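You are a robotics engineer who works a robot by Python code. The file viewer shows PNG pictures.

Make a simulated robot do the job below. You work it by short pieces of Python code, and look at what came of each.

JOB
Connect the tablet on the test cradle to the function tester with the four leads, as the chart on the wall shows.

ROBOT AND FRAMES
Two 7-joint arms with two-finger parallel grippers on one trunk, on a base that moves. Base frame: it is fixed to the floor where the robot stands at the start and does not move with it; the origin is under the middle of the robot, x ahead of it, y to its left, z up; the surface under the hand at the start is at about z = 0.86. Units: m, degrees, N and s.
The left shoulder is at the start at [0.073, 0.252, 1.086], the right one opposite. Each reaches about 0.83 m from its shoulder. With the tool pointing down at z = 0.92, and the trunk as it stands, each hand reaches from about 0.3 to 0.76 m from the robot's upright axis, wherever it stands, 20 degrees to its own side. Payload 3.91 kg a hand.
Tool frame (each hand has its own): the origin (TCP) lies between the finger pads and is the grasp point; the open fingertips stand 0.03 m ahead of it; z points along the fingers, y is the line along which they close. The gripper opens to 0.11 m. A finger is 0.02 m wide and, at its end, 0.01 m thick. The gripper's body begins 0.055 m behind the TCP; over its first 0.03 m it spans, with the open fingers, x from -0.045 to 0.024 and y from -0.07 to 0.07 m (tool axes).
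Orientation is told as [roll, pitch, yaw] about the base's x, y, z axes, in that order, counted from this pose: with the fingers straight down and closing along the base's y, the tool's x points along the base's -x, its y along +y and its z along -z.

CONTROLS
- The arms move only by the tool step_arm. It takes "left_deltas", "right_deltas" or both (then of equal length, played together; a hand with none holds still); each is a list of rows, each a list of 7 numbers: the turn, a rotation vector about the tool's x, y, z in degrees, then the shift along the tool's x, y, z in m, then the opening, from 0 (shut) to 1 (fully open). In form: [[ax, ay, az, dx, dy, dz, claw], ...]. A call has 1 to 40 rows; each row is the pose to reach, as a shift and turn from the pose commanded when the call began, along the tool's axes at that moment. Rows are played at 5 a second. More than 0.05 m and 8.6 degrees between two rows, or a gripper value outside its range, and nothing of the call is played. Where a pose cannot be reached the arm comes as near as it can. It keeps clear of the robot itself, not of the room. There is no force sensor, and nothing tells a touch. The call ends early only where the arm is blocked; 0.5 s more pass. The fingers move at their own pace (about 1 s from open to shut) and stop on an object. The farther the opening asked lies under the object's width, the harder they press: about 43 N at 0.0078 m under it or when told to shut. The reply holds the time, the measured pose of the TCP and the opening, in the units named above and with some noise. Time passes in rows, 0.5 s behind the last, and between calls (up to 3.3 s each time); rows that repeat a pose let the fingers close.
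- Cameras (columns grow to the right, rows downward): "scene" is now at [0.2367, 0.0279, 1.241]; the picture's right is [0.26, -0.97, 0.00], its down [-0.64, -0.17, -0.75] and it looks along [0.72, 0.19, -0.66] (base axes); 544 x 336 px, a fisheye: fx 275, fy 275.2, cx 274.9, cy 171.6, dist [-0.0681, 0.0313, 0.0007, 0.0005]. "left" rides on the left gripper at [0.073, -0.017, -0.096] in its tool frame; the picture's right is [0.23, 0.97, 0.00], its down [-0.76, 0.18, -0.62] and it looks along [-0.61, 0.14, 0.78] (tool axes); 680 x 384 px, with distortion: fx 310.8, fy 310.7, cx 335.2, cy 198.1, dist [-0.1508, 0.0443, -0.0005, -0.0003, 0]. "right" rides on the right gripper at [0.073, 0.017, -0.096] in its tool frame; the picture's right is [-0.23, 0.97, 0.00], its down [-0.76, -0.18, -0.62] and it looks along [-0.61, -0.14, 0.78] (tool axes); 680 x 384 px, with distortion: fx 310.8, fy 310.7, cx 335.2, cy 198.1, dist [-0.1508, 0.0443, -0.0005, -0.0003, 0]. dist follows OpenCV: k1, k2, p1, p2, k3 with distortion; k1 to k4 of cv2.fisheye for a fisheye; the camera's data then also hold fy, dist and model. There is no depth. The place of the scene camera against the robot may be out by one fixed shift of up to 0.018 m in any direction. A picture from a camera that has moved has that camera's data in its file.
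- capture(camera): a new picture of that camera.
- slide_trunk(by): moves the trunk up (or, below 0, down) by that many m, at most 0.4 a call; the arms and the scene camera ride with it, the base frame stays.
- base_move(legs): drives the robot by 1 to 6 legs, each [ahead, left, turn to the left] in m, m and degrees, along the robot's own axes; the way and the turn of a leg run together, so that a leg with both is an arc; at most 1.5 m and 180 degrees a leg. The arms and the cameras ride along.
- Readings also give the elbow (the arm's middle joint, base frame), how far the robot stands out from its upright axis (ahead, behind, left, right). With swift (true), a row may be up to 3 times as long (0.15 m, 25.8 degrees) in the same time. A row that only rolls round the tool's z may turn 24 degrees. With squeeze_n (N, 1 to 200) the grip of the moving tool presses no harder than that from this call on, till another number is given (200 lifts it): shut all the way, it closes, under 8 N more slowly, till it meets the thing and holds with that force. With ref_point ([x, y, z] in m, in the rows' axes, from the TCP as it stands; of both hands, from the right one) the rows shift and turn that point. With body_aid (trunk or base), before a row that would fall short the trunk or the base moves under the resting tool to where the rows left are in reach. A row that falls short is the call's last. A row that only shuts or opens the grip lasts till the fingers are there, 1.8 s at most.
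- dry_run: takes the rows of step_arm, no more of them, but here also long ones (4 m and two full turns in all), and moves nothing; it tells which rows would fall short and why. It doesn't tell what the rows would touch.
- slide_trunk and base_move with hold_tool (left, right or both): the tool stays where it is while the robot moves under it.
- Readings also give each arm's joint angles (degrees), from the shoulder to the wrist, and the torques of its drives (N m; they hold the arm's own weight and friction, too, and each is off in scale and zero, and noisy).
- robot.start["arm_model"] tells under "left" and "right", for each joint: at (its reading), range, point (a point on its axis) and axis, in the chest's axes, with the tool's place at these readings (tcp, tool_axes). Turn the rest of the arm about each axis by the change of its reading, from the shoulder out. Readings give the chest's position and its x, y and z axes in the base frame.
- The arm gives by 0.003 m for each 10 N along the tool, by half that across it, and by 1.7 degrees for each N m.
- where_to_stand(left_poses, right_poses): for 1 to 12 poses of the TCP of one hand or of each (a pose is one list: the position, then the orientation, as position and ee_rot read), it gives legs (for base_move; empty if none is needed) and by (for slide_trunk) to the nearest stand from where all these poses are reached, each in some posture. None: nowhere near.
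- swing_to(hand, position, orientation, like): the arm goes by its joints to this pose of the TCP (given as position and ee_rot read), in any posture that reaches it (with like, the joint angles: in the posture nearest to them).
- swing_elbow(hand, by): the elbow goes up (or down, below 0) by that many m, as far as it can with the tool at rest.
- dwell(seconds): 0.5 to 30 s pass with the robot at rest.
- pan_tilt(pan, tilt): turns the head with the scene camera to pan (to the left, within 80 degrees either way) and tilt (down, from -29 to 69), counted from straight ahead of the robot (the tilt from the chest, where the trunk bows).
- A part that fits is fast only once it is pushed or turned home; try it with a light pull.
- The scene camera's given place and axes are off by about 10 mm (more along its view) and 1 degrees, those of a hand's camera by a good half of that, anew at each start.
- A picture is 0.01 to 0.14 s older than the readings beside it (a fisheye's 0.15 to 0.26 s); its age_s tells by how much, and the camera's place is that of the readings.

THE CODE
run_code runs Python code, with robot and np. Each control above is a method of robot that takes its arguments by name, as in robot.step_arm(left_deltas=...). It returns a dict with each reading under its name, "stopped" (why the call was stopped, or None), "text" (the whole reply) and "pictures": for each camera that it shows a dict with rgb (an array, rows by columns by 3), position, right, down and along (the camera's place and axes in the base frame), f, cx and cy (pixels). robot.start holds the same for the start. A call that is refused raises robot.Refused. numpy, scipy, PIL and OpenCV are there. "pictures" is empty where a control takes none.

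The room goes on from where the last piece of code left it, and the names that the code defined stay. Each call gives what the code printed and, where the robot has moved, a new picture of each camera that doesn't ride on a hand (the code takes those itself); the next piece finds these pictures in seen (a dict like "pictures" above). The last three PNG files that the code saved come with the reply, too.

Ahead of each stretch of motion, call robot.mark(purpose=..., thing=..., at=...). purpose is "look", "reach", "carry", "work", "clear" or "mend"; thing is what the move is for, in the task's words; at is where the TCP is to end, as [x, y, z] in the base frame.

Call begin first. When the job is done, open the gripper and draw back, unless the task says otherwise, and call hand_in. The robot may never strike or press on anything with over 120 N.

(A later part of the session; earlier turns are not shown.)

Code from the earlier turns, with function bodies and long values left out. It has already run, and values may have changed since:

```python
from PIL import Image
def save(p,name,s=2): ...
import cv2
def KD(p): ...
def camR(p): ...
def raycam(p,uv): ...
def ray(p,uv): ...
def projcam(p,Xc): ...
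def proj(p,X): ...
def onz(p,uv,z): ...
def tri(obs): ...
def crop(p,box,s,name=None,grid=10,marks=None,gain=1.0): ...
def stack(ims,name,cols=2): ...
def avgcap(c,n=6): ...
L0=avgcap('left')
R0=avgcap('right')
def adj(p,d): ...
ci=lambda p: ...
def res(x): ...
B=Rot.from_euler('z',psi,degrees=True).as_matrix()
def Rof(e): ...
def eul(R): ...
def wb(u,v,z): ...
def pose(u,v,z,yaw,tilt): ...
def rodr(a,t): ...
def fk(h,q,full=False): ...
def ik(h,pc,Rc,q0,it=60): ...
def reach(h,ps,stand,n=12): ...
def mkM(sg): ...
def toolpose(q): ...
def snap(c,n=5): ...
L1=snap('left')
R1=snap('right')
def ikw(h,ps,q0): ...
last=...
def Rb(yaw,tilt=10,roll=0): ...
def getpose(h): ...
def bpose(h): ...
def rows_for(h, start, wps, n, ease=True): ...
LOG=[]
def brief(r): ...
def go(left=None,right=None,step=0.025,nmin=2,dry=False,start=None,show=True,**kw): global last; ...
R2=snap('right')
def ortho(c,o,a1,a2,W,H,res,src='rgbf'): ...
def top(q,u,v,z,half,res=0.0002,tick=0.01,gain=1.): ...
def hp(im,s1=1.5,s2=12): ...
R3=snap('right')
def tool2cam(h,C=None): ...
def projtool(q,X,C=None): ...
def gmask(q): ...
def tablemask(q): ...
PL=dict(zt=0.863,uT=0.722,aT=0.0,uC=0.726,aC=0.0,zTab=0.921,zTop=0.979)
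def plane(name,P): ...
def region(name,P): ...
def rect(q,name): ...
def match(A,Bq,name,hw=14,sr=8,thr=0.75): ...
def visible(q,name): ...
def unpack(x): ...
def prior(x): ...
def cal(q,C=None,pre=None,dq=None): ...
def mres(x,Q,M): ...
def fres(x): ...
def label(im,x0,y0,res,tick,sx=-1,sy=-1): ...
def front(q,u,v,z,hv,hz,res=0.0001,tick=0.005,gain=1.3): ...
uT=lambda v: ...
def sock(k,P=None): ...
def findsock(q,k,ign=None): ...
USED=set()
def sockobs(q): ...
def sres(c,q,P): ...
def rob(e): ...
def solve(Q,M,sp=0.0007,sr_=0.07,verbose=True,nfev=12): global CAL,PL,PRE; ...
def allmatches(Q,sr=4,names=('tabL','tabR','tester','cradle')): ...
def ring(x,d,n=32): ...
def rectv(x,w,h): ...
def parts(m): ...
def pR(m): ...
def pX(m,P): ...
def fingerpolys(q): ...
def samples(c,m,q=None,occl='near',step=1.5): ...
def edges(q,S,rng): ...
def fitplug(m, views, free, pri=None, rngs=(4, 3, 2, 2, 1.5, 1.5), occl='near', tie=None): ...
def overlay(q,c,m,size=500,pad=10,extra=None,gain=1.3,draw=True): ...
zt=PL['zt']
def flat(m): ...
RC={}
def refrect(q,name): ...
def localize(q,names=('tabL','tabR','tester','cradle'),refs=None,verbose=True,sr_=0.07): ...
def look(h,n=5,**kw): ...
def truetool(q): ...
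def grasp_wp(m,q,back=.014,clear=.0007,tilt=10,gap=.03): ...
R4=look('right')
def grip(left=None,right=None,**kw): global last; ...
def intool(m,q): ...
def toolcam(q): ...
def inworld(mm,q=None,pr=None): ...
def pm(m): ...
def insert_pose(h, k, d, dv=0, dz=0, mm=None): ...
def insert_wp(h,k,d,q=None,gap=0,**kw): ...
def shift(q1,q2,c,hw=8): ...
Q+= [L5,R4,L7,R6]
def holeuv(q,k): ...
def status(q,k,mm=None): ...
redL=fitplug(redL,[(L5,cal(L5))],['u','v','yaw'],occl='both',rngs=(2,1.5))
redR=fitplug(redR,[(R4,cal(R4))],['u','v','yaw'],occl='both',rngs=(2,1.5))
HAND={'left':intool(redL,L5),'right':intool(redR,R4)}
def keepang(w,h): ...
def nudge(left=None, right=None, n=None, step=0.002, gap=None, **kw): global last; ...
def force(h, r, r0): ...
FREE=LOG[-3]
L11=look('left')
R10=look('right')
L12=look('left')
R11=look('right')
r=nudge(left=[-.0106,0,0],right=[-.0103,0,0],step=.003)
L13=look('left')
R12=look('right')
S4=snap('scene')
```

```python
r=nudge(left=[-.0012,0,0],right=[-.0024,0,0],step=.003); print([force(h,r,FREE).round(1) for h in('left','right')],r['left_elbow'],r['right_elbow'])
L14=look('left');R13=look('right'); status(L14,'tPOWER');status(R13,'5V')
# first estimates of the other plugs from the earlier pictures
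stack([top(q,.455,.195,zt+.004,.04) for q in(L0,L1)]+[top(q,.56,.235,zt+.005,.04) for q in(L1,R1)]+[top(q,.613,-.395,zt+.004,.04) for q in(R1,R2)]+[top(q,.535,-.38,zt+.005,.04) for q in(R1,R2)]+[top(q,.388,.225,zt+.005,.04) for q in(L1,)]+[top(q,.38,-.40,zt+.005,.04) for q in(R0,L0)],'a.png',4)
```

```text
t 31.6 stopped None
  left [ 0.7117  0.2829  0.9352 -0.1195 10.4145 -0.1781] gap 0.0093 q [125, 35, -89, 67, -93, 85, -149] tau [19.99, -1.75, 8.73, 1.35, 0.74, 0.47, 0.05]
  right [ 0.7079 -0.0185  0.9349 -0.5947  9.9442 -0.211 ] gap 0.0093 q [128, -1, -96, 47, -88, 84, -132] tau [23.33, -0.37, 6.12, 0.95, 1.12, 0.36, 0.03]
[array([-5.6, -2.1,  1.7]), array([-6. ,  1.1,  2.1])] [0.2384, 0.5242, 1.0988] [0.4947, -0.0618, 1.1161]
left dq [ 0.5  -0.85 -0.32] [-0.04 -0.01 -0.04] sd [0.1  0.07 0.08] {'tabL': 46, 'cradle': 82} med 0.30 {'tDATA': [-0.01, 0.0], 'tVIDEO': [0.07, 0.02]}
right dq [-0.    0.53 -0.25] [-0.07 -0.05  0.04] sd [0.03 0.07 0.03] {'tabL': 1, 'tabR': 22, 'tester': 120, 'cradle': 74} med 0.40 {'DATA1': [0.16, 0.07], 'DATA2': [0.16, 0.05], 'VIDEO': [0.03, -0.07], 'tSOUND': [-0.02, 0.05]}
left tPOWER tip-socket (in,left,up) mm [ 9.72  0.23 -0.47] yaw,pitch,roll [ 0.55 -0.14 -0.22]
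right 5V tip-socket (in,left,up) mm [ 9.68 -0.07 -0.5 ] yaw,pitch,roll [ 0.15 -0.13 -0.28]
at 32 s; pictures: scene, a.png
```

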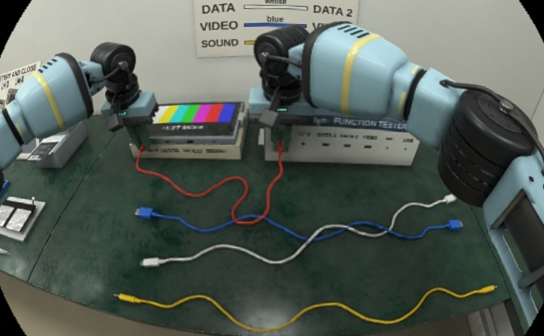

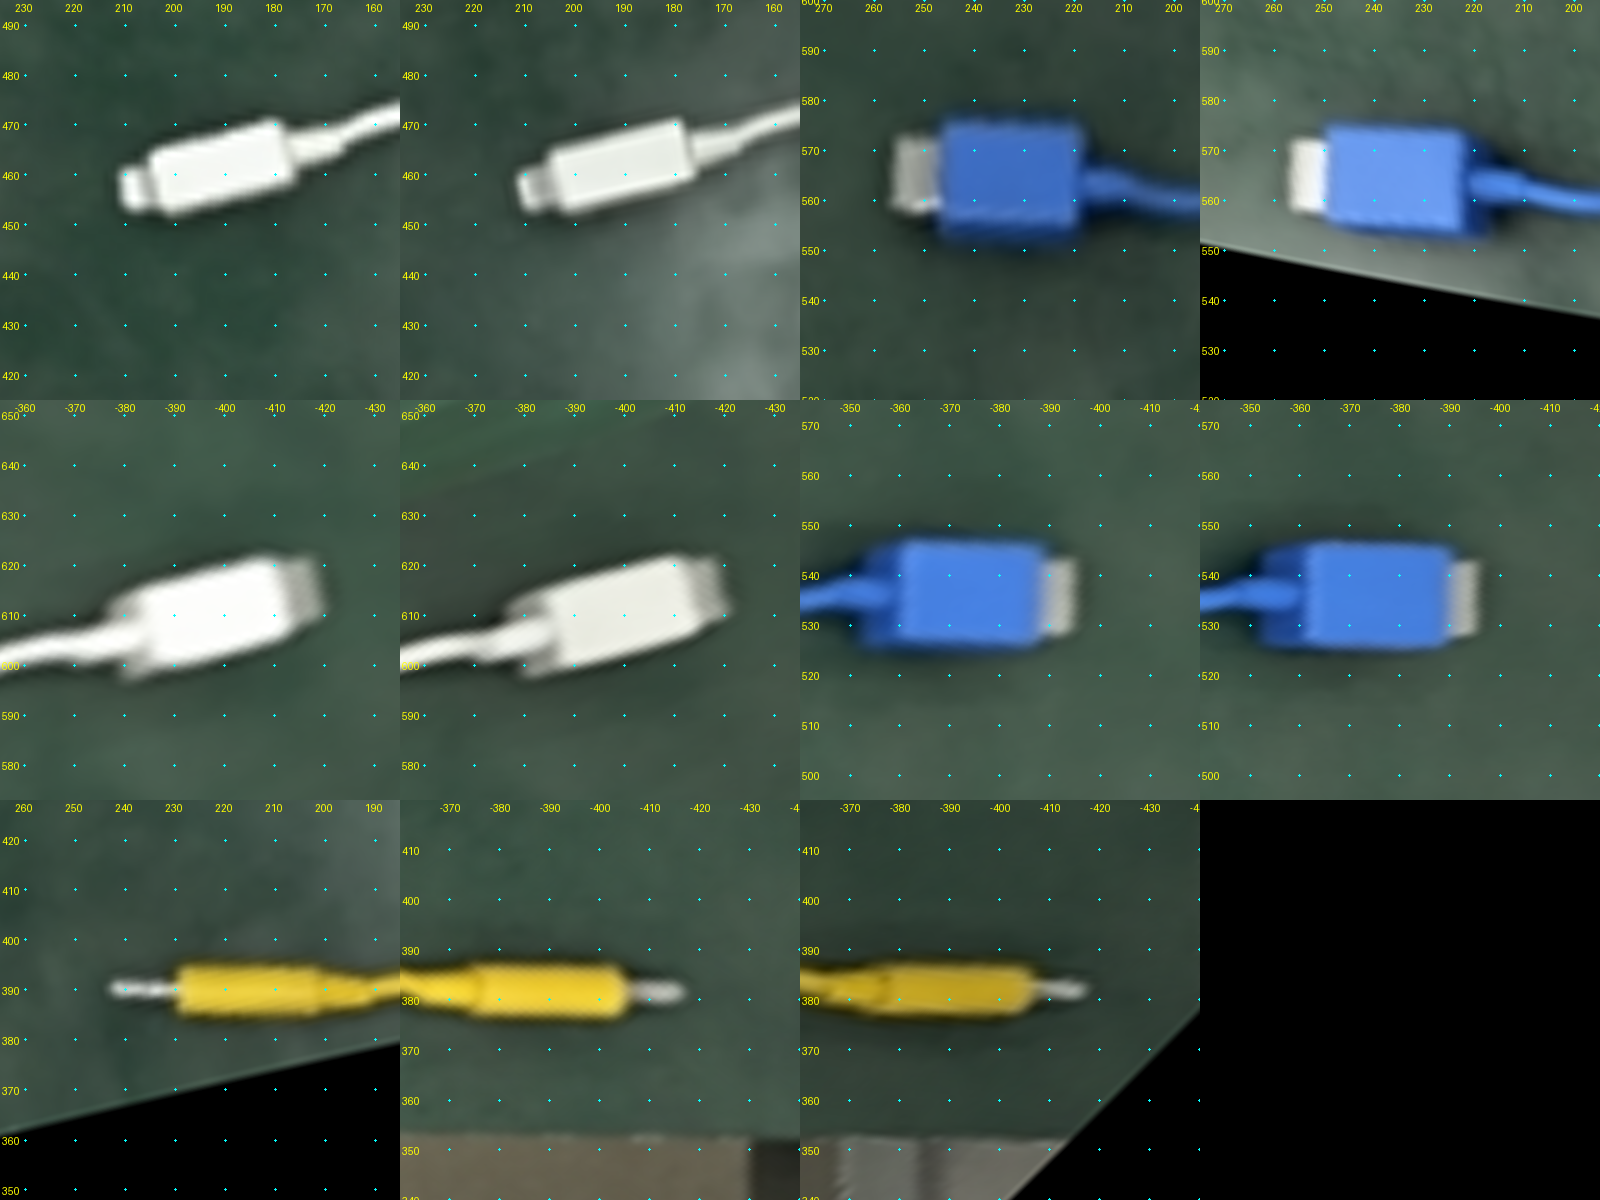

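```python
robot.mark(purpose="clear",thing="red lead",at=[float(a) for a in wb(.695,-.02,.975)])
grip(left=.03,right=.03)
USED|={'tPOWER','5V'}
bl,br=bpose('left'),bpose('right')
wl=[(bl[0]-.006,bl[1],.962,0,10,0,.03),(.66,.265,.985,15,10,0,.034),(.53,.21,.975,72,10,0,.04),(.463,.181,.94,103,10,0,.04)]
wr=[(br[0]-.006,br[1],.962,-.7,10,0,.03),(.665,-.06,.985,-8,10,0,.034),(.62,-.29,.975,-55,10,0,.04),(.606,-.385,.94,-76,10,0,.04)]
robot.mark(purpose="reach",thing="white lead, both plugs",at=[float(a) for a in wb(.608,-.392,.891)])
go(left=wl,right=wr,step=.03)
L15=look('left');R14=look('right');save(L15,'left.png');save(R14,'right.png')
```

```text
t 32.4 stopped None
  left [ 0.7094  0.2819  0.9356 -0.745   9.9086 -0.2655] gap 0.0301 q [125, 35, -89, 67, -93, 86, -149] tau [19.8, -0.96, 8.32, -0.46, -0.08, -0.1, 0.02]
  right [ 0.7049 -0.0173  0.9357 -0.6775  9.9236 -0.2546] gap 0.0304 q [128, 0, -96, 48, -88, 84, -131] tau [22.15, 0.61, 5.64, -0.67, 0.06, -0.05, -0.01]
Traceback (most recent call last):
  File "code35", line 9, in <module>
    go(left=wl,right=wr,step=.03)
    ~~^^^^^^^^^^^^^^^^^^^^^^^^^^^
  File "code15", line 11, in go
    r=robot.step_arm(**a,**kw); last=r; LOG.append(r)
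Refused: row 9 steps farther than a row can; nothing moved
at 32 s; pictures: scene
```

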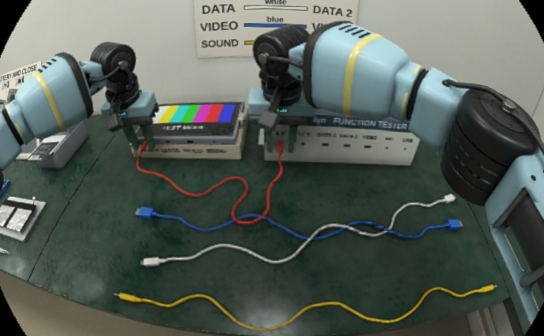

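```python
La=look('left');Ra=look('right'); ims=[]
for q,k,m in((La,'tPOWER',redL),(Ra,'5V',redR)):
    X=sock(k); mm=dict(m,u=X[0],v=X[1],z=X[2],yaw=-np.arctan(PL['aT']),pitch=0,Lt=.0001,ch=.00001); print(pm(mm))
    ims.append(overlay(q,cal(q),mm,700)); fitplug(mm,[(q,cal(q))],['u','v','yaw'],occl='both',rngs=(2,1.5))
stack(ims,'a.png',2)
go(left=wl,right=wr,step=.024)
L15=look('left');R14=look('right');save(L15,'left.png');save(R14,'right.png')
```

```text
left dq [ 0.26 -0.77  0.1 ] [-0.   -0.02  0.08] sd [0.1  0.07 0.08] {'tabL': 47, 'cradle': 82} med 0.32 {'tDATA': [-0.07, -0.08], 'tVIDEO': [0.04, -0.03]}
right dq [-0.33  0.09 -0.29] [-0.03 -0.06  0.11] sd [0.04 0.07 0.04] {'tabL': 1, 'tabR': 25, 'tester': 120, 'cradle': 81} med 0.47 {'DATA1': [0.1, 0.06], 'DATA2': [0.12, 0.06], 'VIDEO': [0.07, -0.07], 'tSOUND': [0.04, 0.1]}
[730.73 281.77 909.16  -0.74   0.     0.  ]
{'u': '731.14±0.14', 'v': '281.88±0.09', 'yaw': '-0.42±0.24'} rms 0.37
[726.9  -18.23 909.05  -0.74   0.     0.  ]
{'u': '726.64±0.20', 'v': '-18.12±0.11', 'yaw': '-0.94±0.27'} rms 0.42
t 37.4 stopped None
  left [  0.4628   0.1816   0.9408 103.4516   9.9587  -0.2613] gap 0.0393 q [128, 41, -90, 119, -83, 101, 2] tau [14.66, -0.68, 8.28, -0.63, -0.18, 0.1, 0.02]
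  right [  0.6069  -0.3867   0.9394 -75.8861   9.6924  -0.1072] gap 0.0396 q [135, 54, -103, 90, -91, 92, -69] tau [17.04, -1.2, 7.72, -0.39, -0.03, -0.09, 0.03]
left dq [ 0.39 -1.51 -1.16] [-0.02  0.01 -0.02] sd [0.29 0.38 0.38] {'tabL': 64} med 0.56 {}
right dq [-0.64  0.58 -1.06] [0.01 0.   0.01] sd [0.24 0.23 0.27] {'tabR': 69} med 0.51 {}
at 37 s; pictures: scene, a.png, left.png, right.png
```

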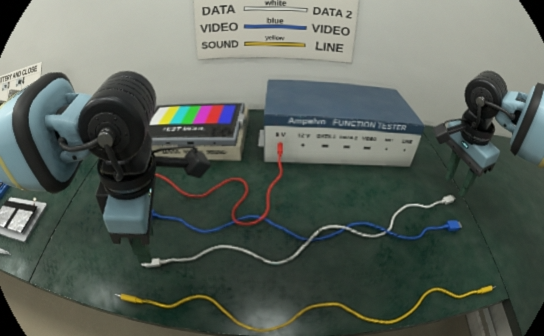

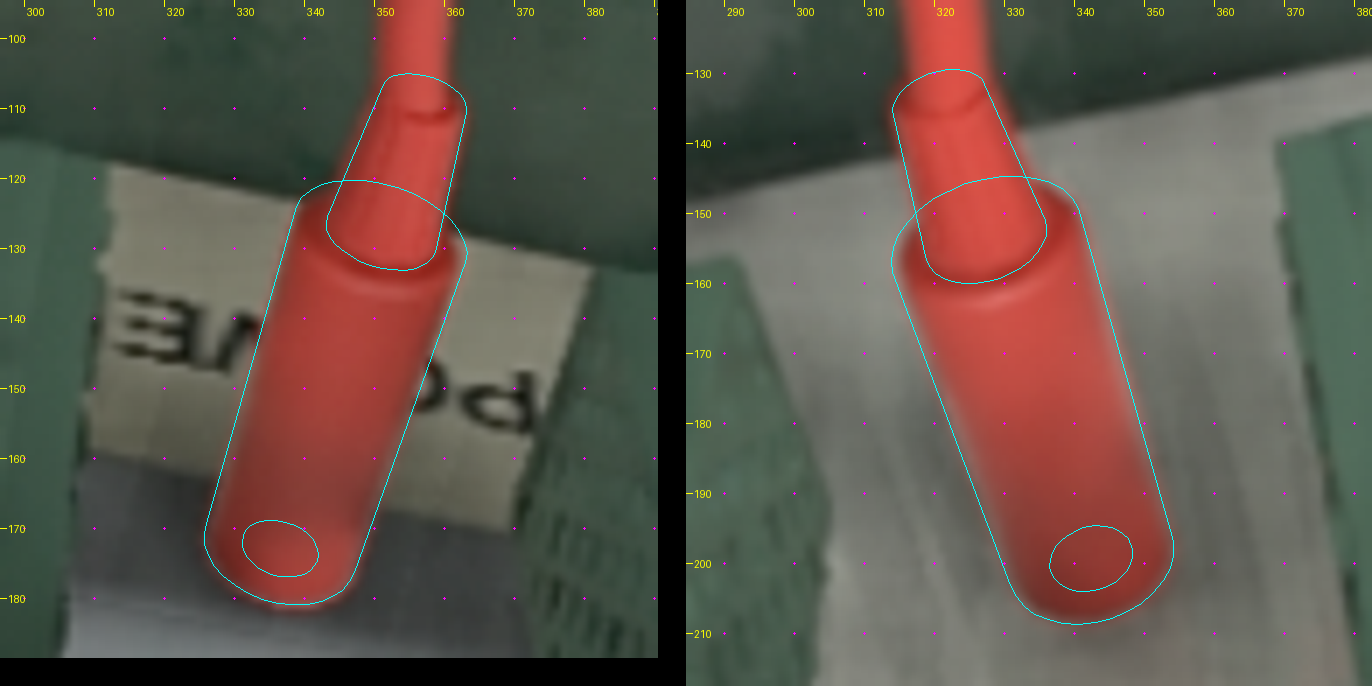

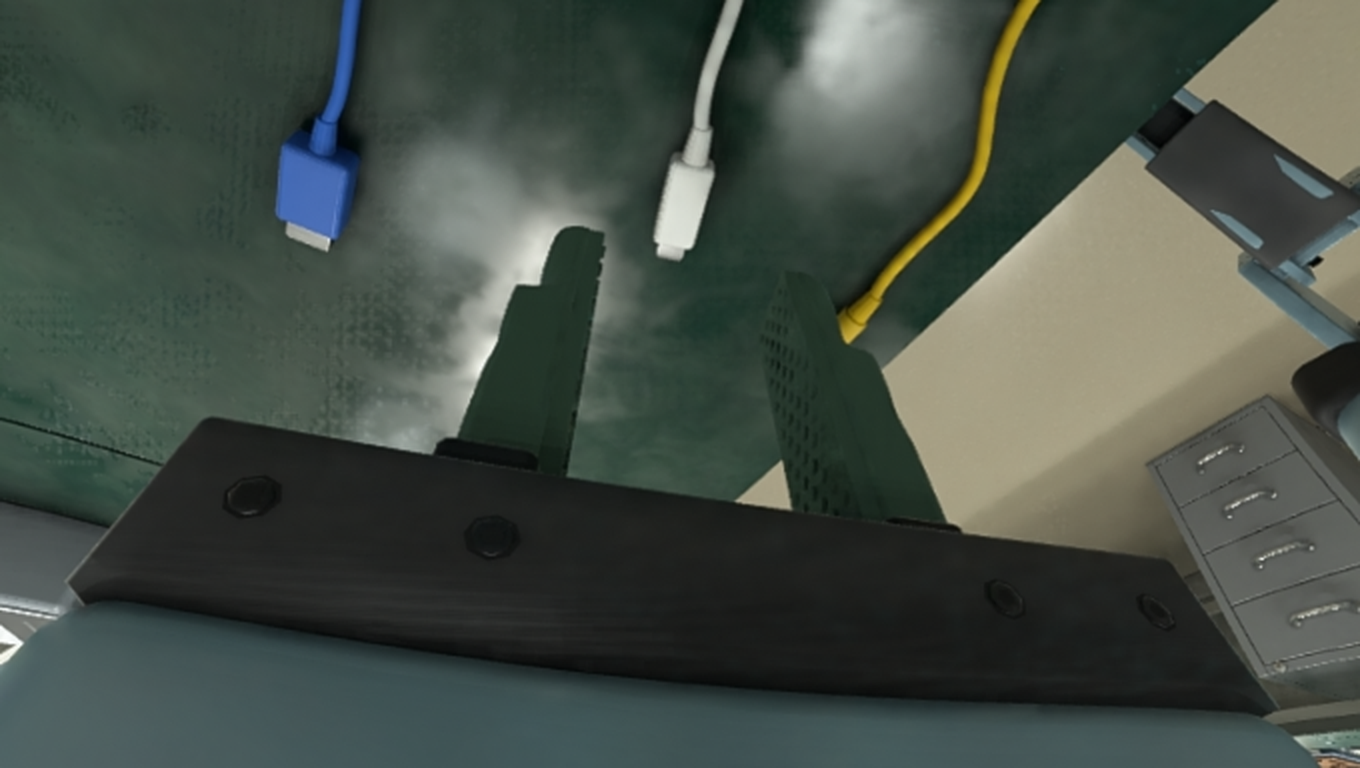

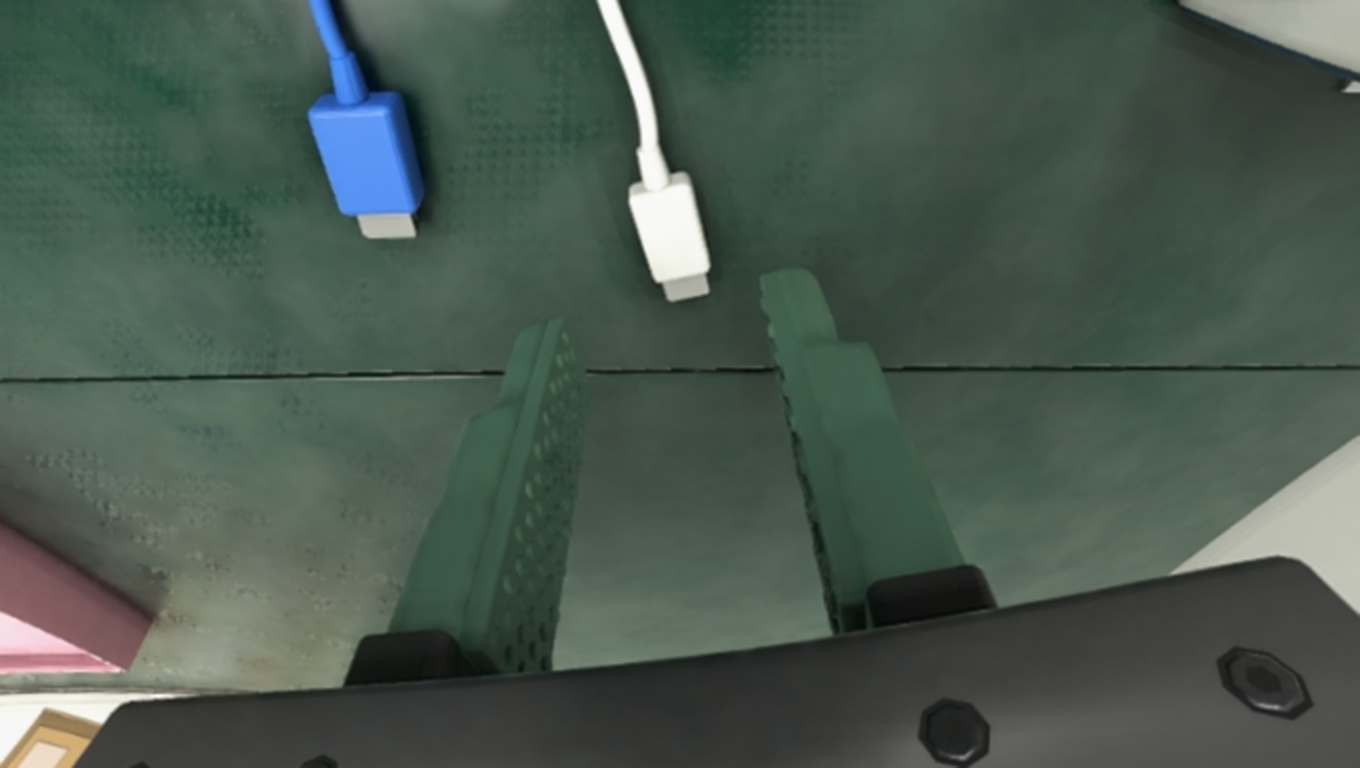

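```python
_dirs=np.array([[1,0,0],[0,1,0],[0,0,1],[1,1,0],[1,0,1],[0,1,1],[1,1,1]],float); _dirs/=np.linalg.norm(_dirs,axis=1,keepdims=True)
def rbox(x0,x1,w,h,r):
    return np.concatenate([np.array([x1-r if sx>0 else x0+r,sy*(w/2-r),sz*(h/2-r)])+r*_dirs*[sx,sy,sz] for sx in(1,-1) for sy in(1,-1) for sz in(1,-1)])
def parts(m):
    if m['kind']=='cyl':
        P=[np.r_[ring(0,m['w']),ring(-m['L'],m['w'])],np.r_[ring(0,m['wt']),ring(m['Lt']-m['ch'],m['wt']),ring(m['Lt'],m['wt']-2*m['ch'])]]
    else:
        P=[rbox(-m['L'],0,m['w'],m['h'],m['r']),rbox(0,m['Lt'],m['wt'],m['ht'],m['rt'])]
    return P+[np.r_[ring(-m['L'],m['d1']),ring(-m['L']-m['Ls'],m['d2'])]]
zt=PL['zt']
box=dict(kind='box',r=.001,rt=.0004,d1=.0065,d2=.005,Ls=.01,roll=0,pitch=0)
whL=dict(box,w=.0125,h=.007,L=.027,wt=.0084,ht=.0026,Lt=.007,u=.458,v=.204,yaw=np.radians(103.5)); flat(whL)
whR=dict(box,w=.016,h=.008,L=.027,wt=.012,ht=.0045,Lt=.009,u=.613,v=-.409,yaw=np.radians(-76)); flat(whR)
VL=[(q,cal(q)) for q in(L0,L1,L15)];VR=[(q,cal(q)) for q in(R1,R2,R3,R4,R14)]
fr=['u','v','yaw','w','h','L','wt','Lt','d1','d2']
whL=fitplug(whL,VL,fr,occl='both',tie=flat); whR=fitplug(whR,VR,fr,occl='both',tie=flat)
stack([overlay(q,c,whL,400) for q,c in VL]+[overlay(q,c,whR,400) for q,c in VR],'a.png',4)
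stack([overlay(L15,cal(L15),whL,700,draw=False,gain=.7),overlay(R14,cal(R14),whR,700,draw=False,gain=.7)],'b.png',2)
```

```text
{'u': '458.17±0.15', 'v': '203.09±0.40', 'yaw': '103.80±0.21', 'w': '11.84±0.14', 'h': '9.11±0.54', 'L': '26.30±0.45', 'wt': '7.91±0.34', 'Lt': '6.85±0.36', 'd1': '7.24±0.51', 'd2': '5.21±0.37'} rms 0.32
{'u': '612.48±0.08', 'v': '-406.73±0.27', 'yaw': '-75.91±0.16', 'w': '15.78±0.09', 'h': '9.24±0.16', 'L': '26.74±0.31', 'wt': '12.13±0.23', 'Lt': '9.05±0.28', 'd1': '7.33±0.41', 'd2': '5.42±0.29'} rms 0.34
at 37 s; pictures: a.png, b.png
```

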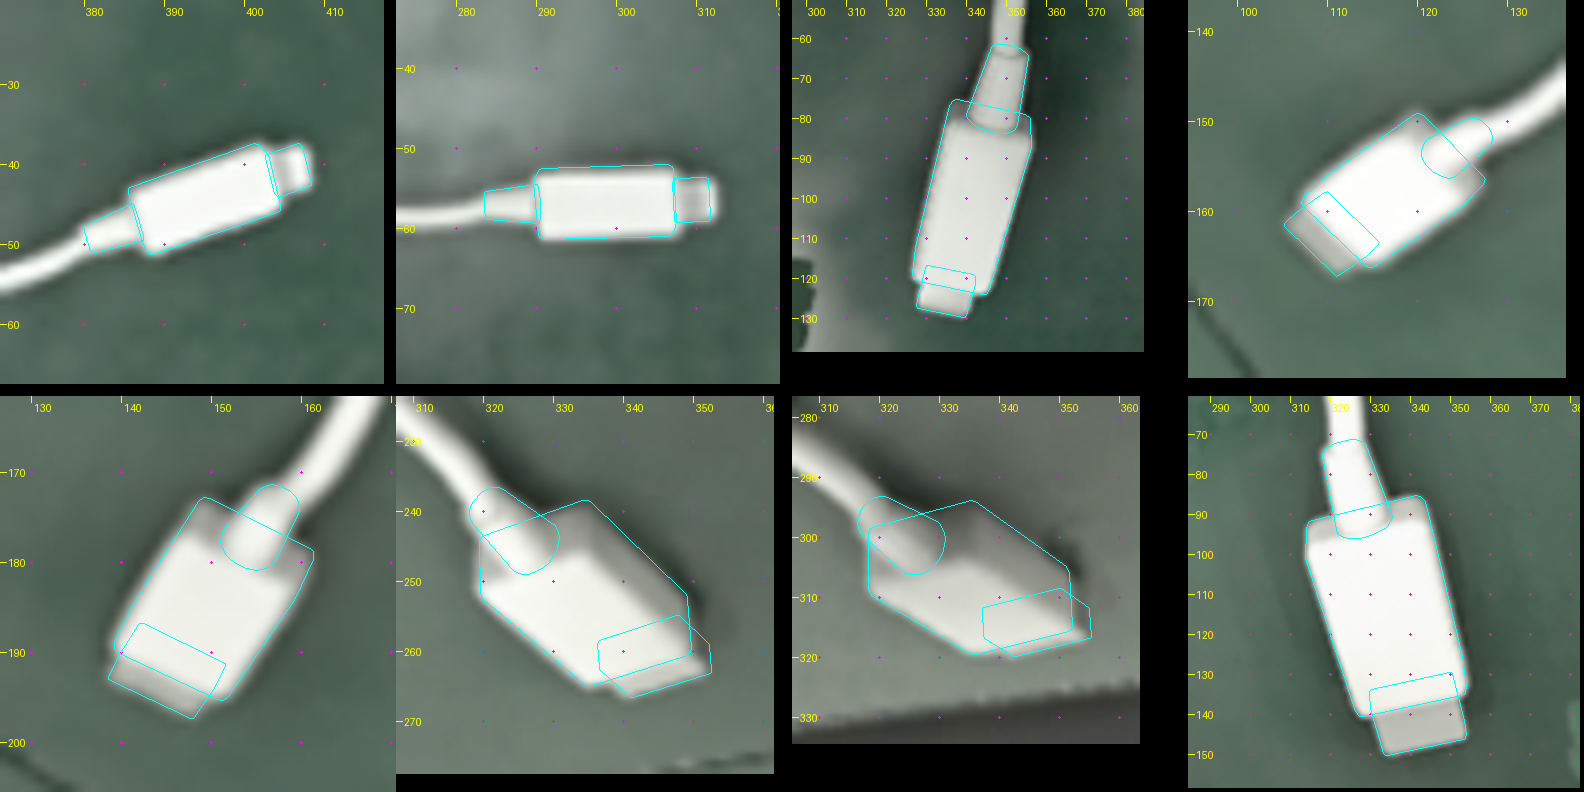

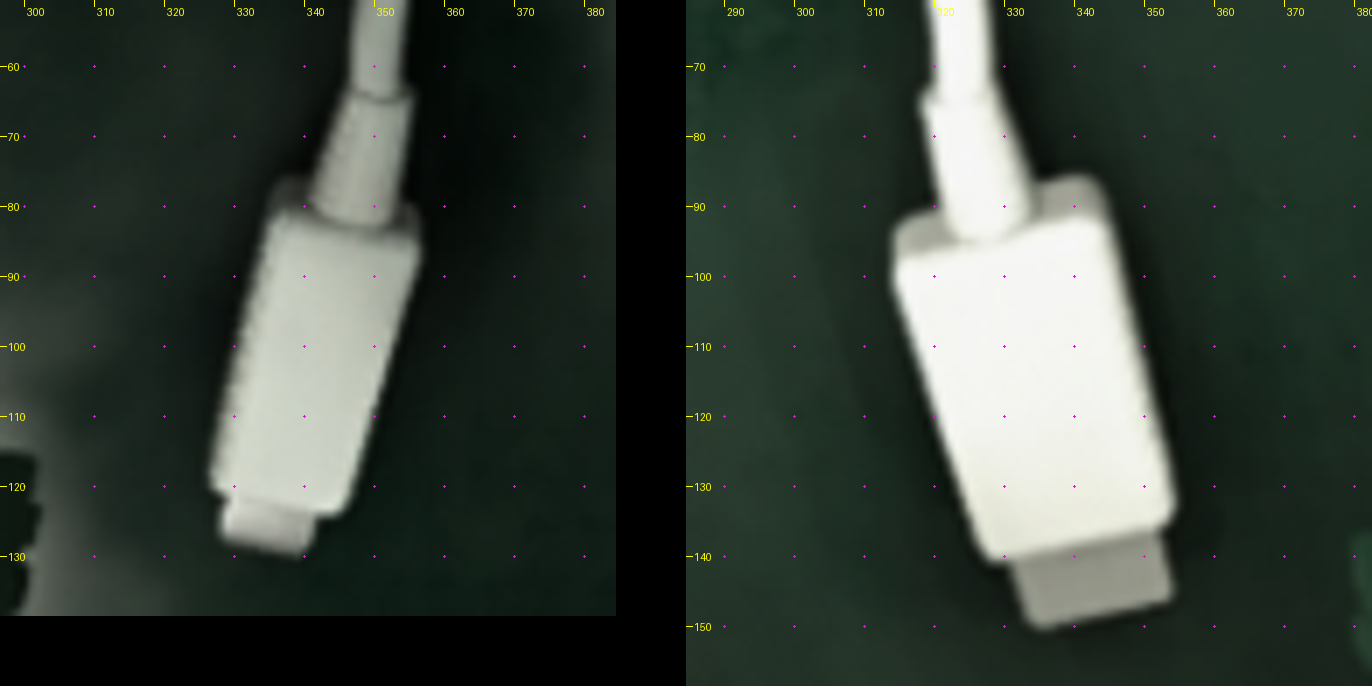

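```python
gL=grasp_wp(whL,L15,back=.0145,clear=.0006,gap=.03); gR=grasp_wp(whR,R14,back=.0145,clear=.0006,gap=.034); print(np.array(gL),np.array(gR))
go(left=[gL],right=[gR],step=.01)
L16=look('left',refs=Q+[L15]);R15=look('right',refs=Q+[R14])
VL=[(q,cal(q)) for q in(L0,L1,L15,L16)];VR=[(q,cal(q)) for q in(R1,R2,R3,R4,R14,R15)]
whL=fitplug(whL,VL,fr,occl='both',tie=flat,rngs=(2,1.5,1.5)); whR=fitplug(whR,VR,fr,occl='both',tie=flat,rngs=(2,1.5,1.5))
for q,m in((L16,whL),(R15,whR)):
    p,R=truetool(q); print('corner clearance',(p+R@[.01,0,.03])[2]-PL['zt'],pm(intool(m,q)))
stack([overlay(L16,cal(L16),whL,700),overlay(R15,cal(R15),whR,700)],'a.png',2)
```

```text
[  0.4625   0.1855   0.8919 103.8039  10.       0.       0.03  ] [  0.6083  -0.3882   0.8918 -75.9083  10.       0.       0.034 ]
t 39.1 stopped None
  left [  0.4615   0.1836   0.8906 103.8887  10.1956  -0.0169] gap 0.0303 q [124, 41, -95, 120, -89, 96, 2] tau [14.73, -1.19, 8.46, -0.52, -0.17, 0.17, 0.11]
  right [  0.6068  -0.3875   0.8928 -75.9111  10.1483  -0.0855] gap 0.0346 q [131, 53, -106, 90, -93, 86, -68] tau [18.06, -0.86, 7.51, -0.22, 0.02, -0.01, -0.01]
left dq [ 0.41 -0.25  0.06] [-0.   -0.   -0.01] sd [0.59 0.64 0.58] {'tabL': 1} med 0.78 {}
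right dq [ 0.4   0.04 -1.15] [ 0.   -0.03 -0.01] sd [0.21 0.19 0.18] {'tabR': 28} med 0.38 {}
{'u': '458.47±0.15', 'v': '201.48±0.41', 'yaw': '103.32±0.19', 'w': '11.54±0.12', 'h': '10.85±0.42', 'L': '24.56±0.43', 'wt': '7.97±0.29', 'Lt': '7.76±0.32', 'd1': '7.25±0.58', 'd2': '5.43±0.29'} rms 0.50
{'u': '612.42±0.06', 'v': '-406.67±0.24', 'yaw': '-75.83±0.11', 'w': '15.76±0.07', 'h': '9.21±0.15', 'L': '26.70±0.25', 'wt': '12.20±0.18', 'Lt': '8.77±0.23', 'd1': '7.44±0.34', 'd2': '5.51±0.20'} rms 0.34
corner clearance 0.0004948026927386051 [ 13.46  -0.97 -29.21  -0.57  10.19  -0.08]
corner clearance 0.0014402840889583546 [ 14.63   0.39 -31.19   0.11  10.15   0.08]
at 39 s; pictures: scene, a.png
```

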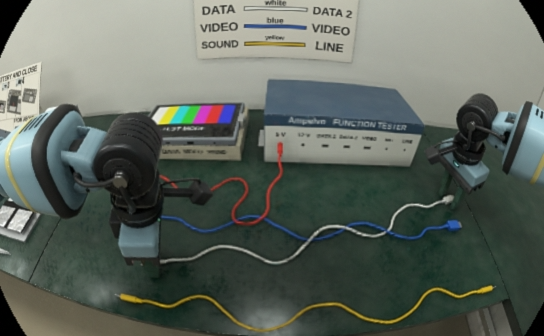

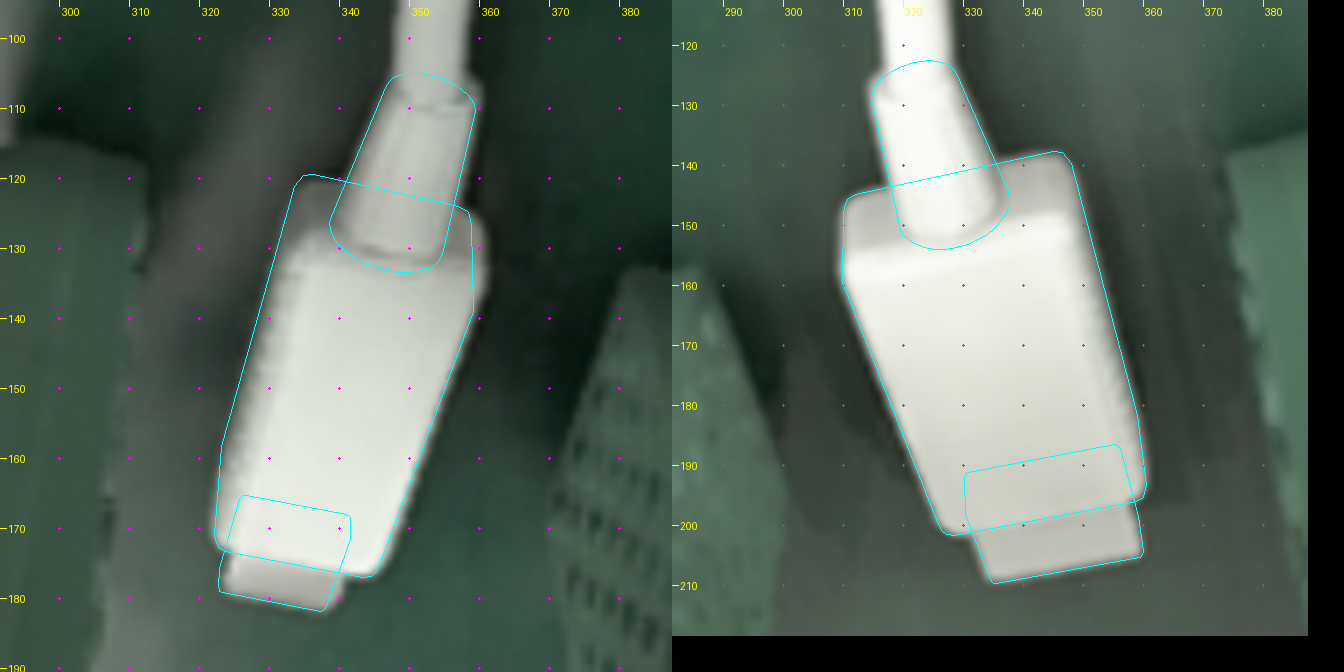

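```python
_region0=region
def region(name,P):
    if name.startswith('tab@'):
        u,v=map(float,name[4:].split(',')); return (min(u+.14,.715),v+.13,P['zt']),(0,-1,0),(-1,0,0),520,520,.0005
    return _region0(name,P)
_plane0=plane
def plane(name,P): return _plane0('tabL' if name.startswith('tab@') else name,P)
def tablemask(q):
    a=cv2.GaussianBlur(q['rgbf'],(0,0),0.8); r,g,b=a[...,0],a[...,1],a[...,2]
    m=(g>r*1.03)&(g>b*1.02)&(g<150)&(g<4*r+10); m=cv2.morphologyEx(m.astype(np.uint8),cv2.MORPH_CLOSE,np.ones((3,3),np.uint8))
    return cv2.erode(m,np.ones((7,7),np.uint8))>0
nm='tab@0.46,0.19'
A1,A2=rect(L15,nm),rect(L16,nm)
stack([Image.fromarray(np.clip(128+a[0]*2500,0,255).astype(np.uint8)) for a in(A1,A2)],'a.png',2)
save(L16,'left.png')
localize(L16,names=(nm,),refs=[L15]);
```

```text
left dq [ 0.91 -0.34 -0.06] [ 0.01 -0.01 -0.02] sd [0.17 0.13 0.17] {'tab@0.46,0.19': 28} med 0.89 {}
at 39 s; pictures: a.png, left.png
```

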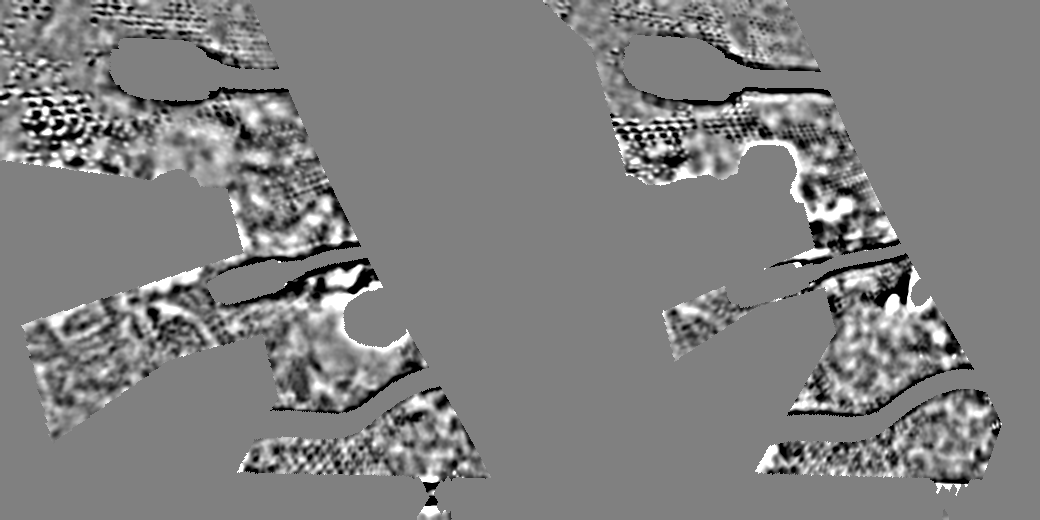

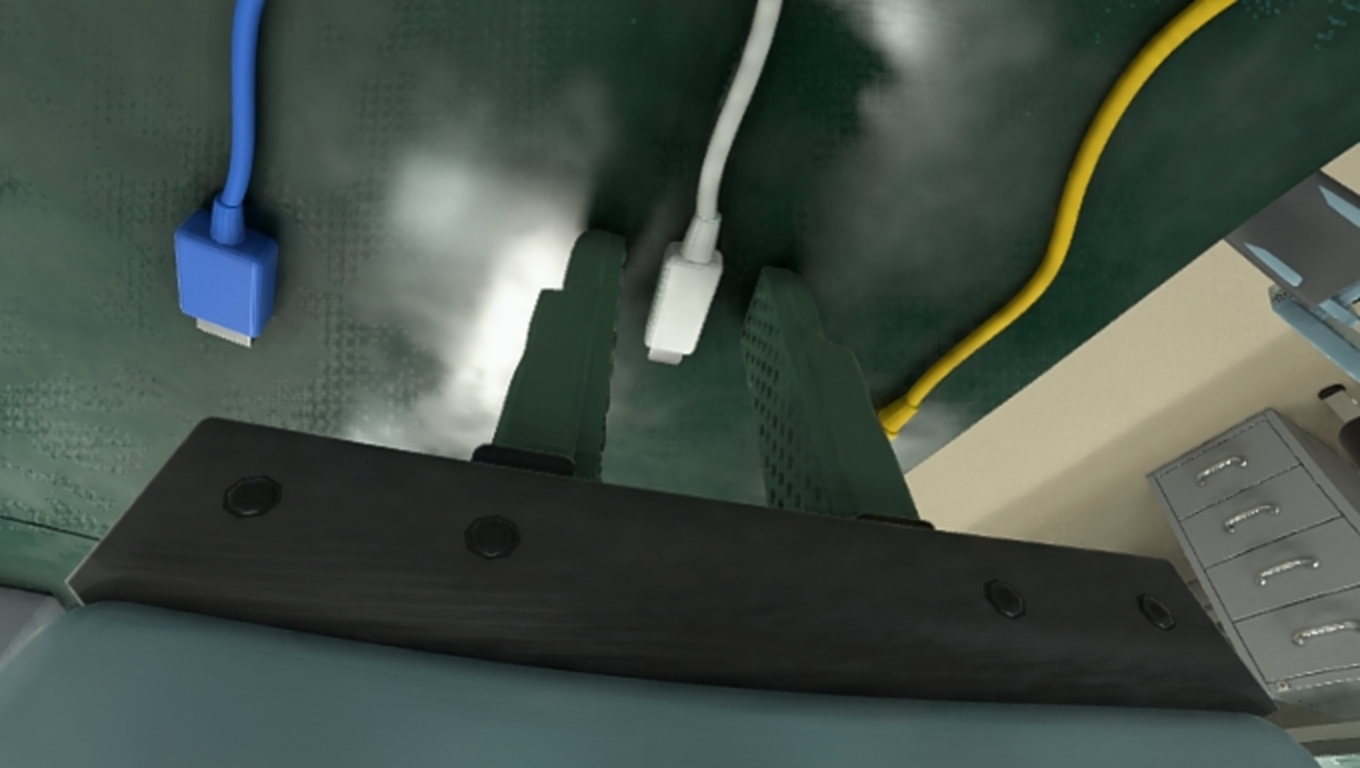

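```python
RC.clear()
localize(L15,names=('tabL',nm)); localize(L16,names=('tabL',nm),refs=Q+[L15])
whL.update(w=.012,h=.009,L=.0265,Lt=.007,wt=.0083,u=.4582,v=.2031); flat(whL)
VL=[(q,cal(q)) for q in(L0,L1,L15,L16)]
whL=fitplug(whL,VL,fr,occl='both',tie=flat,rngs=(2,1.5,1.5))
m=fitplug(whL,[(L16,cal(L16))],['u','v','yaw','w','h','L'],occl='both',tie=flat,rngs=(2,1.5,1.5))
m=fitplug(whL,[(L15,cal(L15))],['u','v','yaw','w','h','L'],occl='both',tie=flat,rngs=(2,1.5,1.5))
m=fitplug(whR,[(R15,cal(R15))],['u','v','yaw','w','h','L'],occl='both',tie=flat,rngs=(2,1.5,1.5))
for q,m in((L16,whL),(R15,whR)):
    p,R=truetool(q); print('corner clearance',(p+R@[.01,0,.03])[2]-PL['zt'],pm(intool(m,q)))
stack([overlay(L16,cal(L16),whL,700),overlay(L15,cal(L15),whL,700)],'a.png',2)
```

```text
left dq [ 0.42 -1.66 -1.21] [-0.01  0.    0.02] sd [0.19 0.2  0.21] {'tabL': 64, 'tab@0.46,0.19': 75} med 0.55 {}
left dq [ 0.98 -0.53 -0.08] [ 0.02 -0.02  0.  ] sd [0.16 0.13 0.16] {'tabL': 1, 'tab@0.46,0.19': 43} med 0.87 {}
{'u': '458.15±0.13', 'v': '202.91±0.33', 'yaw': '103.77±0.14', 'w': '11.91±0.10', 'h': '8.71±0.37', 'L': '26.26±0.35', 'wt': '7.92±0.25', 'Lt': '6.89±0.27', 'd1': '7.32±0.33', 'd2': '5.34±0.22'} rms 0.35
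{'u': '457.81±0.16', 'v': '203.43±0.33', 'yaw': '103.83±0.17', 'w': '12.15±0.15', 'h': '7.53±0.58', 'L': '26.79±0.35'} rms 0.28
{'u': '458.18±0.18', 'v': '202.92±0.39', 'yaw': '103.88±0.22', 'w': '11.90±0.16', 'h': '8.92±0.88', 'L': '26.24±0.42'} rms 0.21
{'u': '612.35±0.06', 'v': '-406.73±0.28', 'yaw': '-75.88±0.15', 'w': '15.82±0.11', 'h': '8.91±0.39', 'L': '26.71±0.27'} rms 0.26
corner clearance 0.00035121532224846597 [ 15.13  -0.51 -30.46  -0.12  10.21   0.02]
corner clearance 0.0014402840889583546 [ 14.63   0.39 -31.19   0.11  10.15   0.08]
at 39 s; pictures: a.png
```

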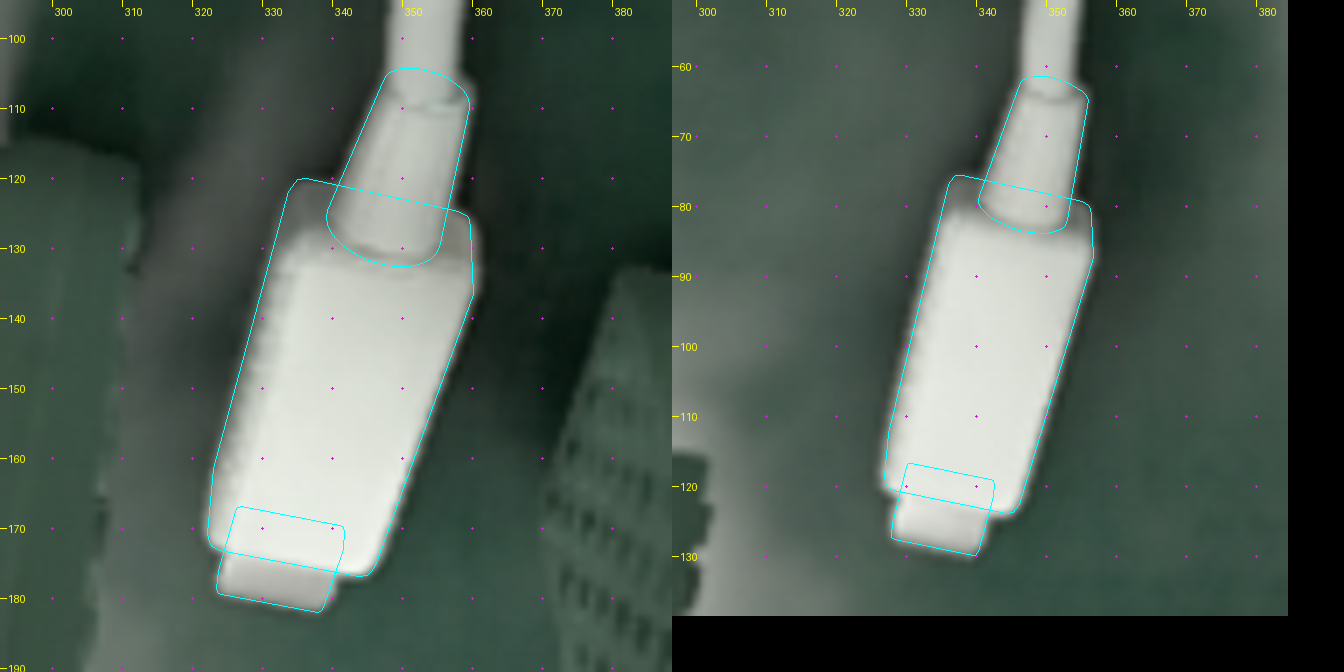

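```python
whL.update(h=.0083,w=.012,L=.0265,wt=.0083); flat(whL)
whL=fitplug(whL,[(L16,cal(L16))],['u','v','yaw','Lt'],occl='both',rngs=(1.5,1.5))
whR.update(h=.009); flat(whR); whR=fitplug(whR,[(R15,cal(R15))],['u','v','yaw','Lt'],occl='both',rngs=(1.5,1.5))
HAND={'left':intool(whL,L16),'right':intool(whR,R15)}
for h in HAND: print(pm(HAND[h])); HAND[h].update(v=0,yaw=0,roll=0)
grip(left=0,right=0)
L17=snap('left');R16=snap('right'); ims=[]
for q in(L17,R16):
    h=q['hand']; q['gap']=last[h+'_finger_gap']
    m=fitplug(HAND[h],[(q,toolcam(q))],['u','v','yaw'],rngs=(3,2,1.5)); ims.append(overlay(q,toolcam(q),HAND[h],700))
stack(ims,'a.png',2)
```

```text
{'u': '457.99±0.08', 'v': '203.11±0.14', 'yaw': '103.79±0.18', 'Lt': '6.76±0.22'} rms 0.31
{'u': '612.37±0.06', 'v': '-406.70±0.10', 'yaw': '-75.85±0.15', 'Lt': '8.72±0.16'} rms 0.27
[ 15.32  -0.4  -30.7   -0.1   10.21   0.02]
[ 14.63   0.33 -31.3    0.1   10.15   0.07]
t 39.6 stopped None
  left [  0.4616   0.1836   0.8905 103.8948  10.2026  -0.02  ] gap 0.0113 q [124, 41, -95, 120, -89, 96, 2] tau [15.0, -0.75, 8.4, -0.22, -0.09, 0.11, 0.08]
  right [  0.6069  -0.3875   0.8929 -75.9145  10.1456  -0.0752] gap 0.0148 q [131, 53, -106, 90, -93, 87, -68] tau [17.85, -1.02, 7.54, -0.56, -0.02, 0.14, 0.03]
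{'u': '15.31±0.12', 'v': '-0.09±0.10', 'yaw': '-0.14±0.24'} rms 0.36
{'u': '14.55±0.07', 'v': '0.22±0.09', 'yaw': '0.22±0.21'} rms 0.32
at 40 s; pictures: scene, a.png
```

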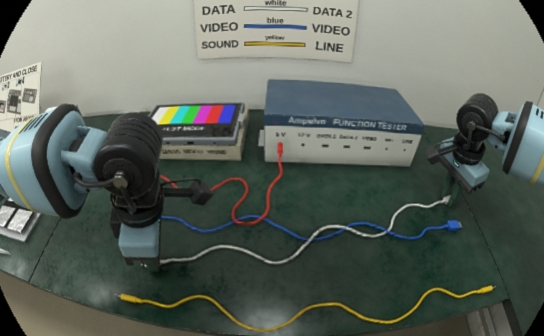

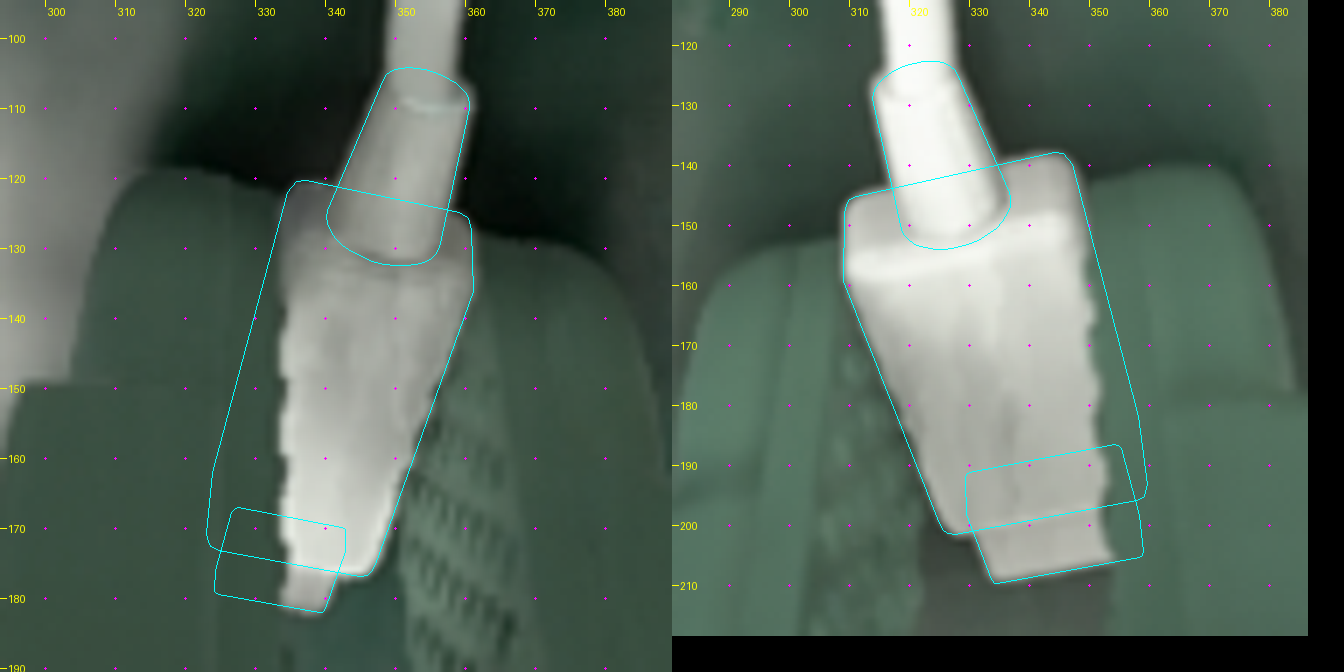

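```python
pL=insert_wp('left','tDATA',.007);pRr=insert_wp('right','DATA2',.007); print(np.array(pL),np.array(pRr))
robot.mark(purpose="carry",thing="white lead to DATA and DATA 2",at=[float(a) for a in wb(*pRr[:3])])
go(left=[(.464,.18,.922,99,10,0,0),(.525,.15,.955,45,10,0,0),(.61,.17,.955,14,10,0,0),(.672,.222,.94,0,10,0,0),pL],
   right=[(.606,-.382,.925,-72,10,0,0),(.615,-.29,.955,-35,10,0,0),(.64,-.2,.95,-8,10,0,0),(.668,-.164,.94,-1,10,0,0),pRr],step=.022)
L18=look('left');R17=look('right');save(L18,'left.png');save(R17,'right.png'); FREE=last
def check(ql,kl,qr,kr,name='a.png'):
    ims=[]
    for q,k in((ql,kl),(qr,kr)):
        if q is None: continue
        h=q['hand']; status(q,k); print('  nominal u %.2f'%(HAND[h]['u']*1000),end=' '); fitplug(HAND[h],[(q,toolcam(q))],['u','v','yaw'],rngs=(3,2,1.5)); print('  force',force(h,last,FREE).round(1))
        ims.append(overlay(q,toolcam(q),HAND[h],800,extra=[holeuv(q,k)]))
    stack(ims,name,2)
check(L18,'tDATA',R17,'DATA2')
```

```text
[ 0.6957  0.2284  0.9367 -0.7398 10.2054  0.      0.    ] [ 0.6895 -0.159   0.9373 -0.7398 10.1501 -0.      0.    ]
t 45.5 stopped None
  left [ 0.6974  0.2262  0.9376 -1.0718 10.1871 -0.1368] gap 0.0113 q [126, 32, -89, 72, -94, 86, -142] tau [19.8, -0.51, 8.88, -0.1, -0.12, -0.29, 0.04]
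  right [ 0.6914 -0.1582  0.9364 -0.6647 10.318  -0.029 ] gap 0.0148 q [131, 24, -99, 72, -88, 82, -131] tau [22.11, 0.3, 7.38, -0.45, 0.09, -0.23, 0.05]
left dq [ 0.02  0.68 -0.43] [-0.01 -0.01  0.  ] sd [0.12 0.09 0.09] {'tabL': 31, 'cradle': 100} med 0.27 {'tVIDEO': [-0.01, -0.09], 'tSOUND': [-0.05, 0.06]}
right dq [-0.49 -0.11 -0.12] [-0.01  0.02 -0.05] sd [0.05 0.07 0.06] {'tabR': 46, 'tester': 146} med 0.63 {'12V': [-0.2, 0.1], 'DATA1': [0.13, 0.02], 'MIC': [-0.05, -0.12], 'LINE': [-0.04, -0.13]}
left tDATA tip-socket (in,left,up) mm [-5.23 -1.72  0.49] yaw,pitch,roll [-0.35  0.01 -0.14]
  nominal u 15.32 {'u': '15.37±0.13', 'v': '0.03±0.11', 'yaw': '0.23±0.25'} rms 0.38
  force [0. 0. 0.]
right DATA2 tip-socket (in,left,up) mm [-5.52  0.71 -0.89] yaw,pitch,roll [ 0.02 -0.15 -0.03]
  nominal u 14.63 {'u': '14.71±0.10', 'v': '0.19±0.10', 'yaw': '-0.12±0.22'} rms 0.36
  force [0. 0. 0.]
at 45 s; pictures: scene, left.png, right.png, a.png
```

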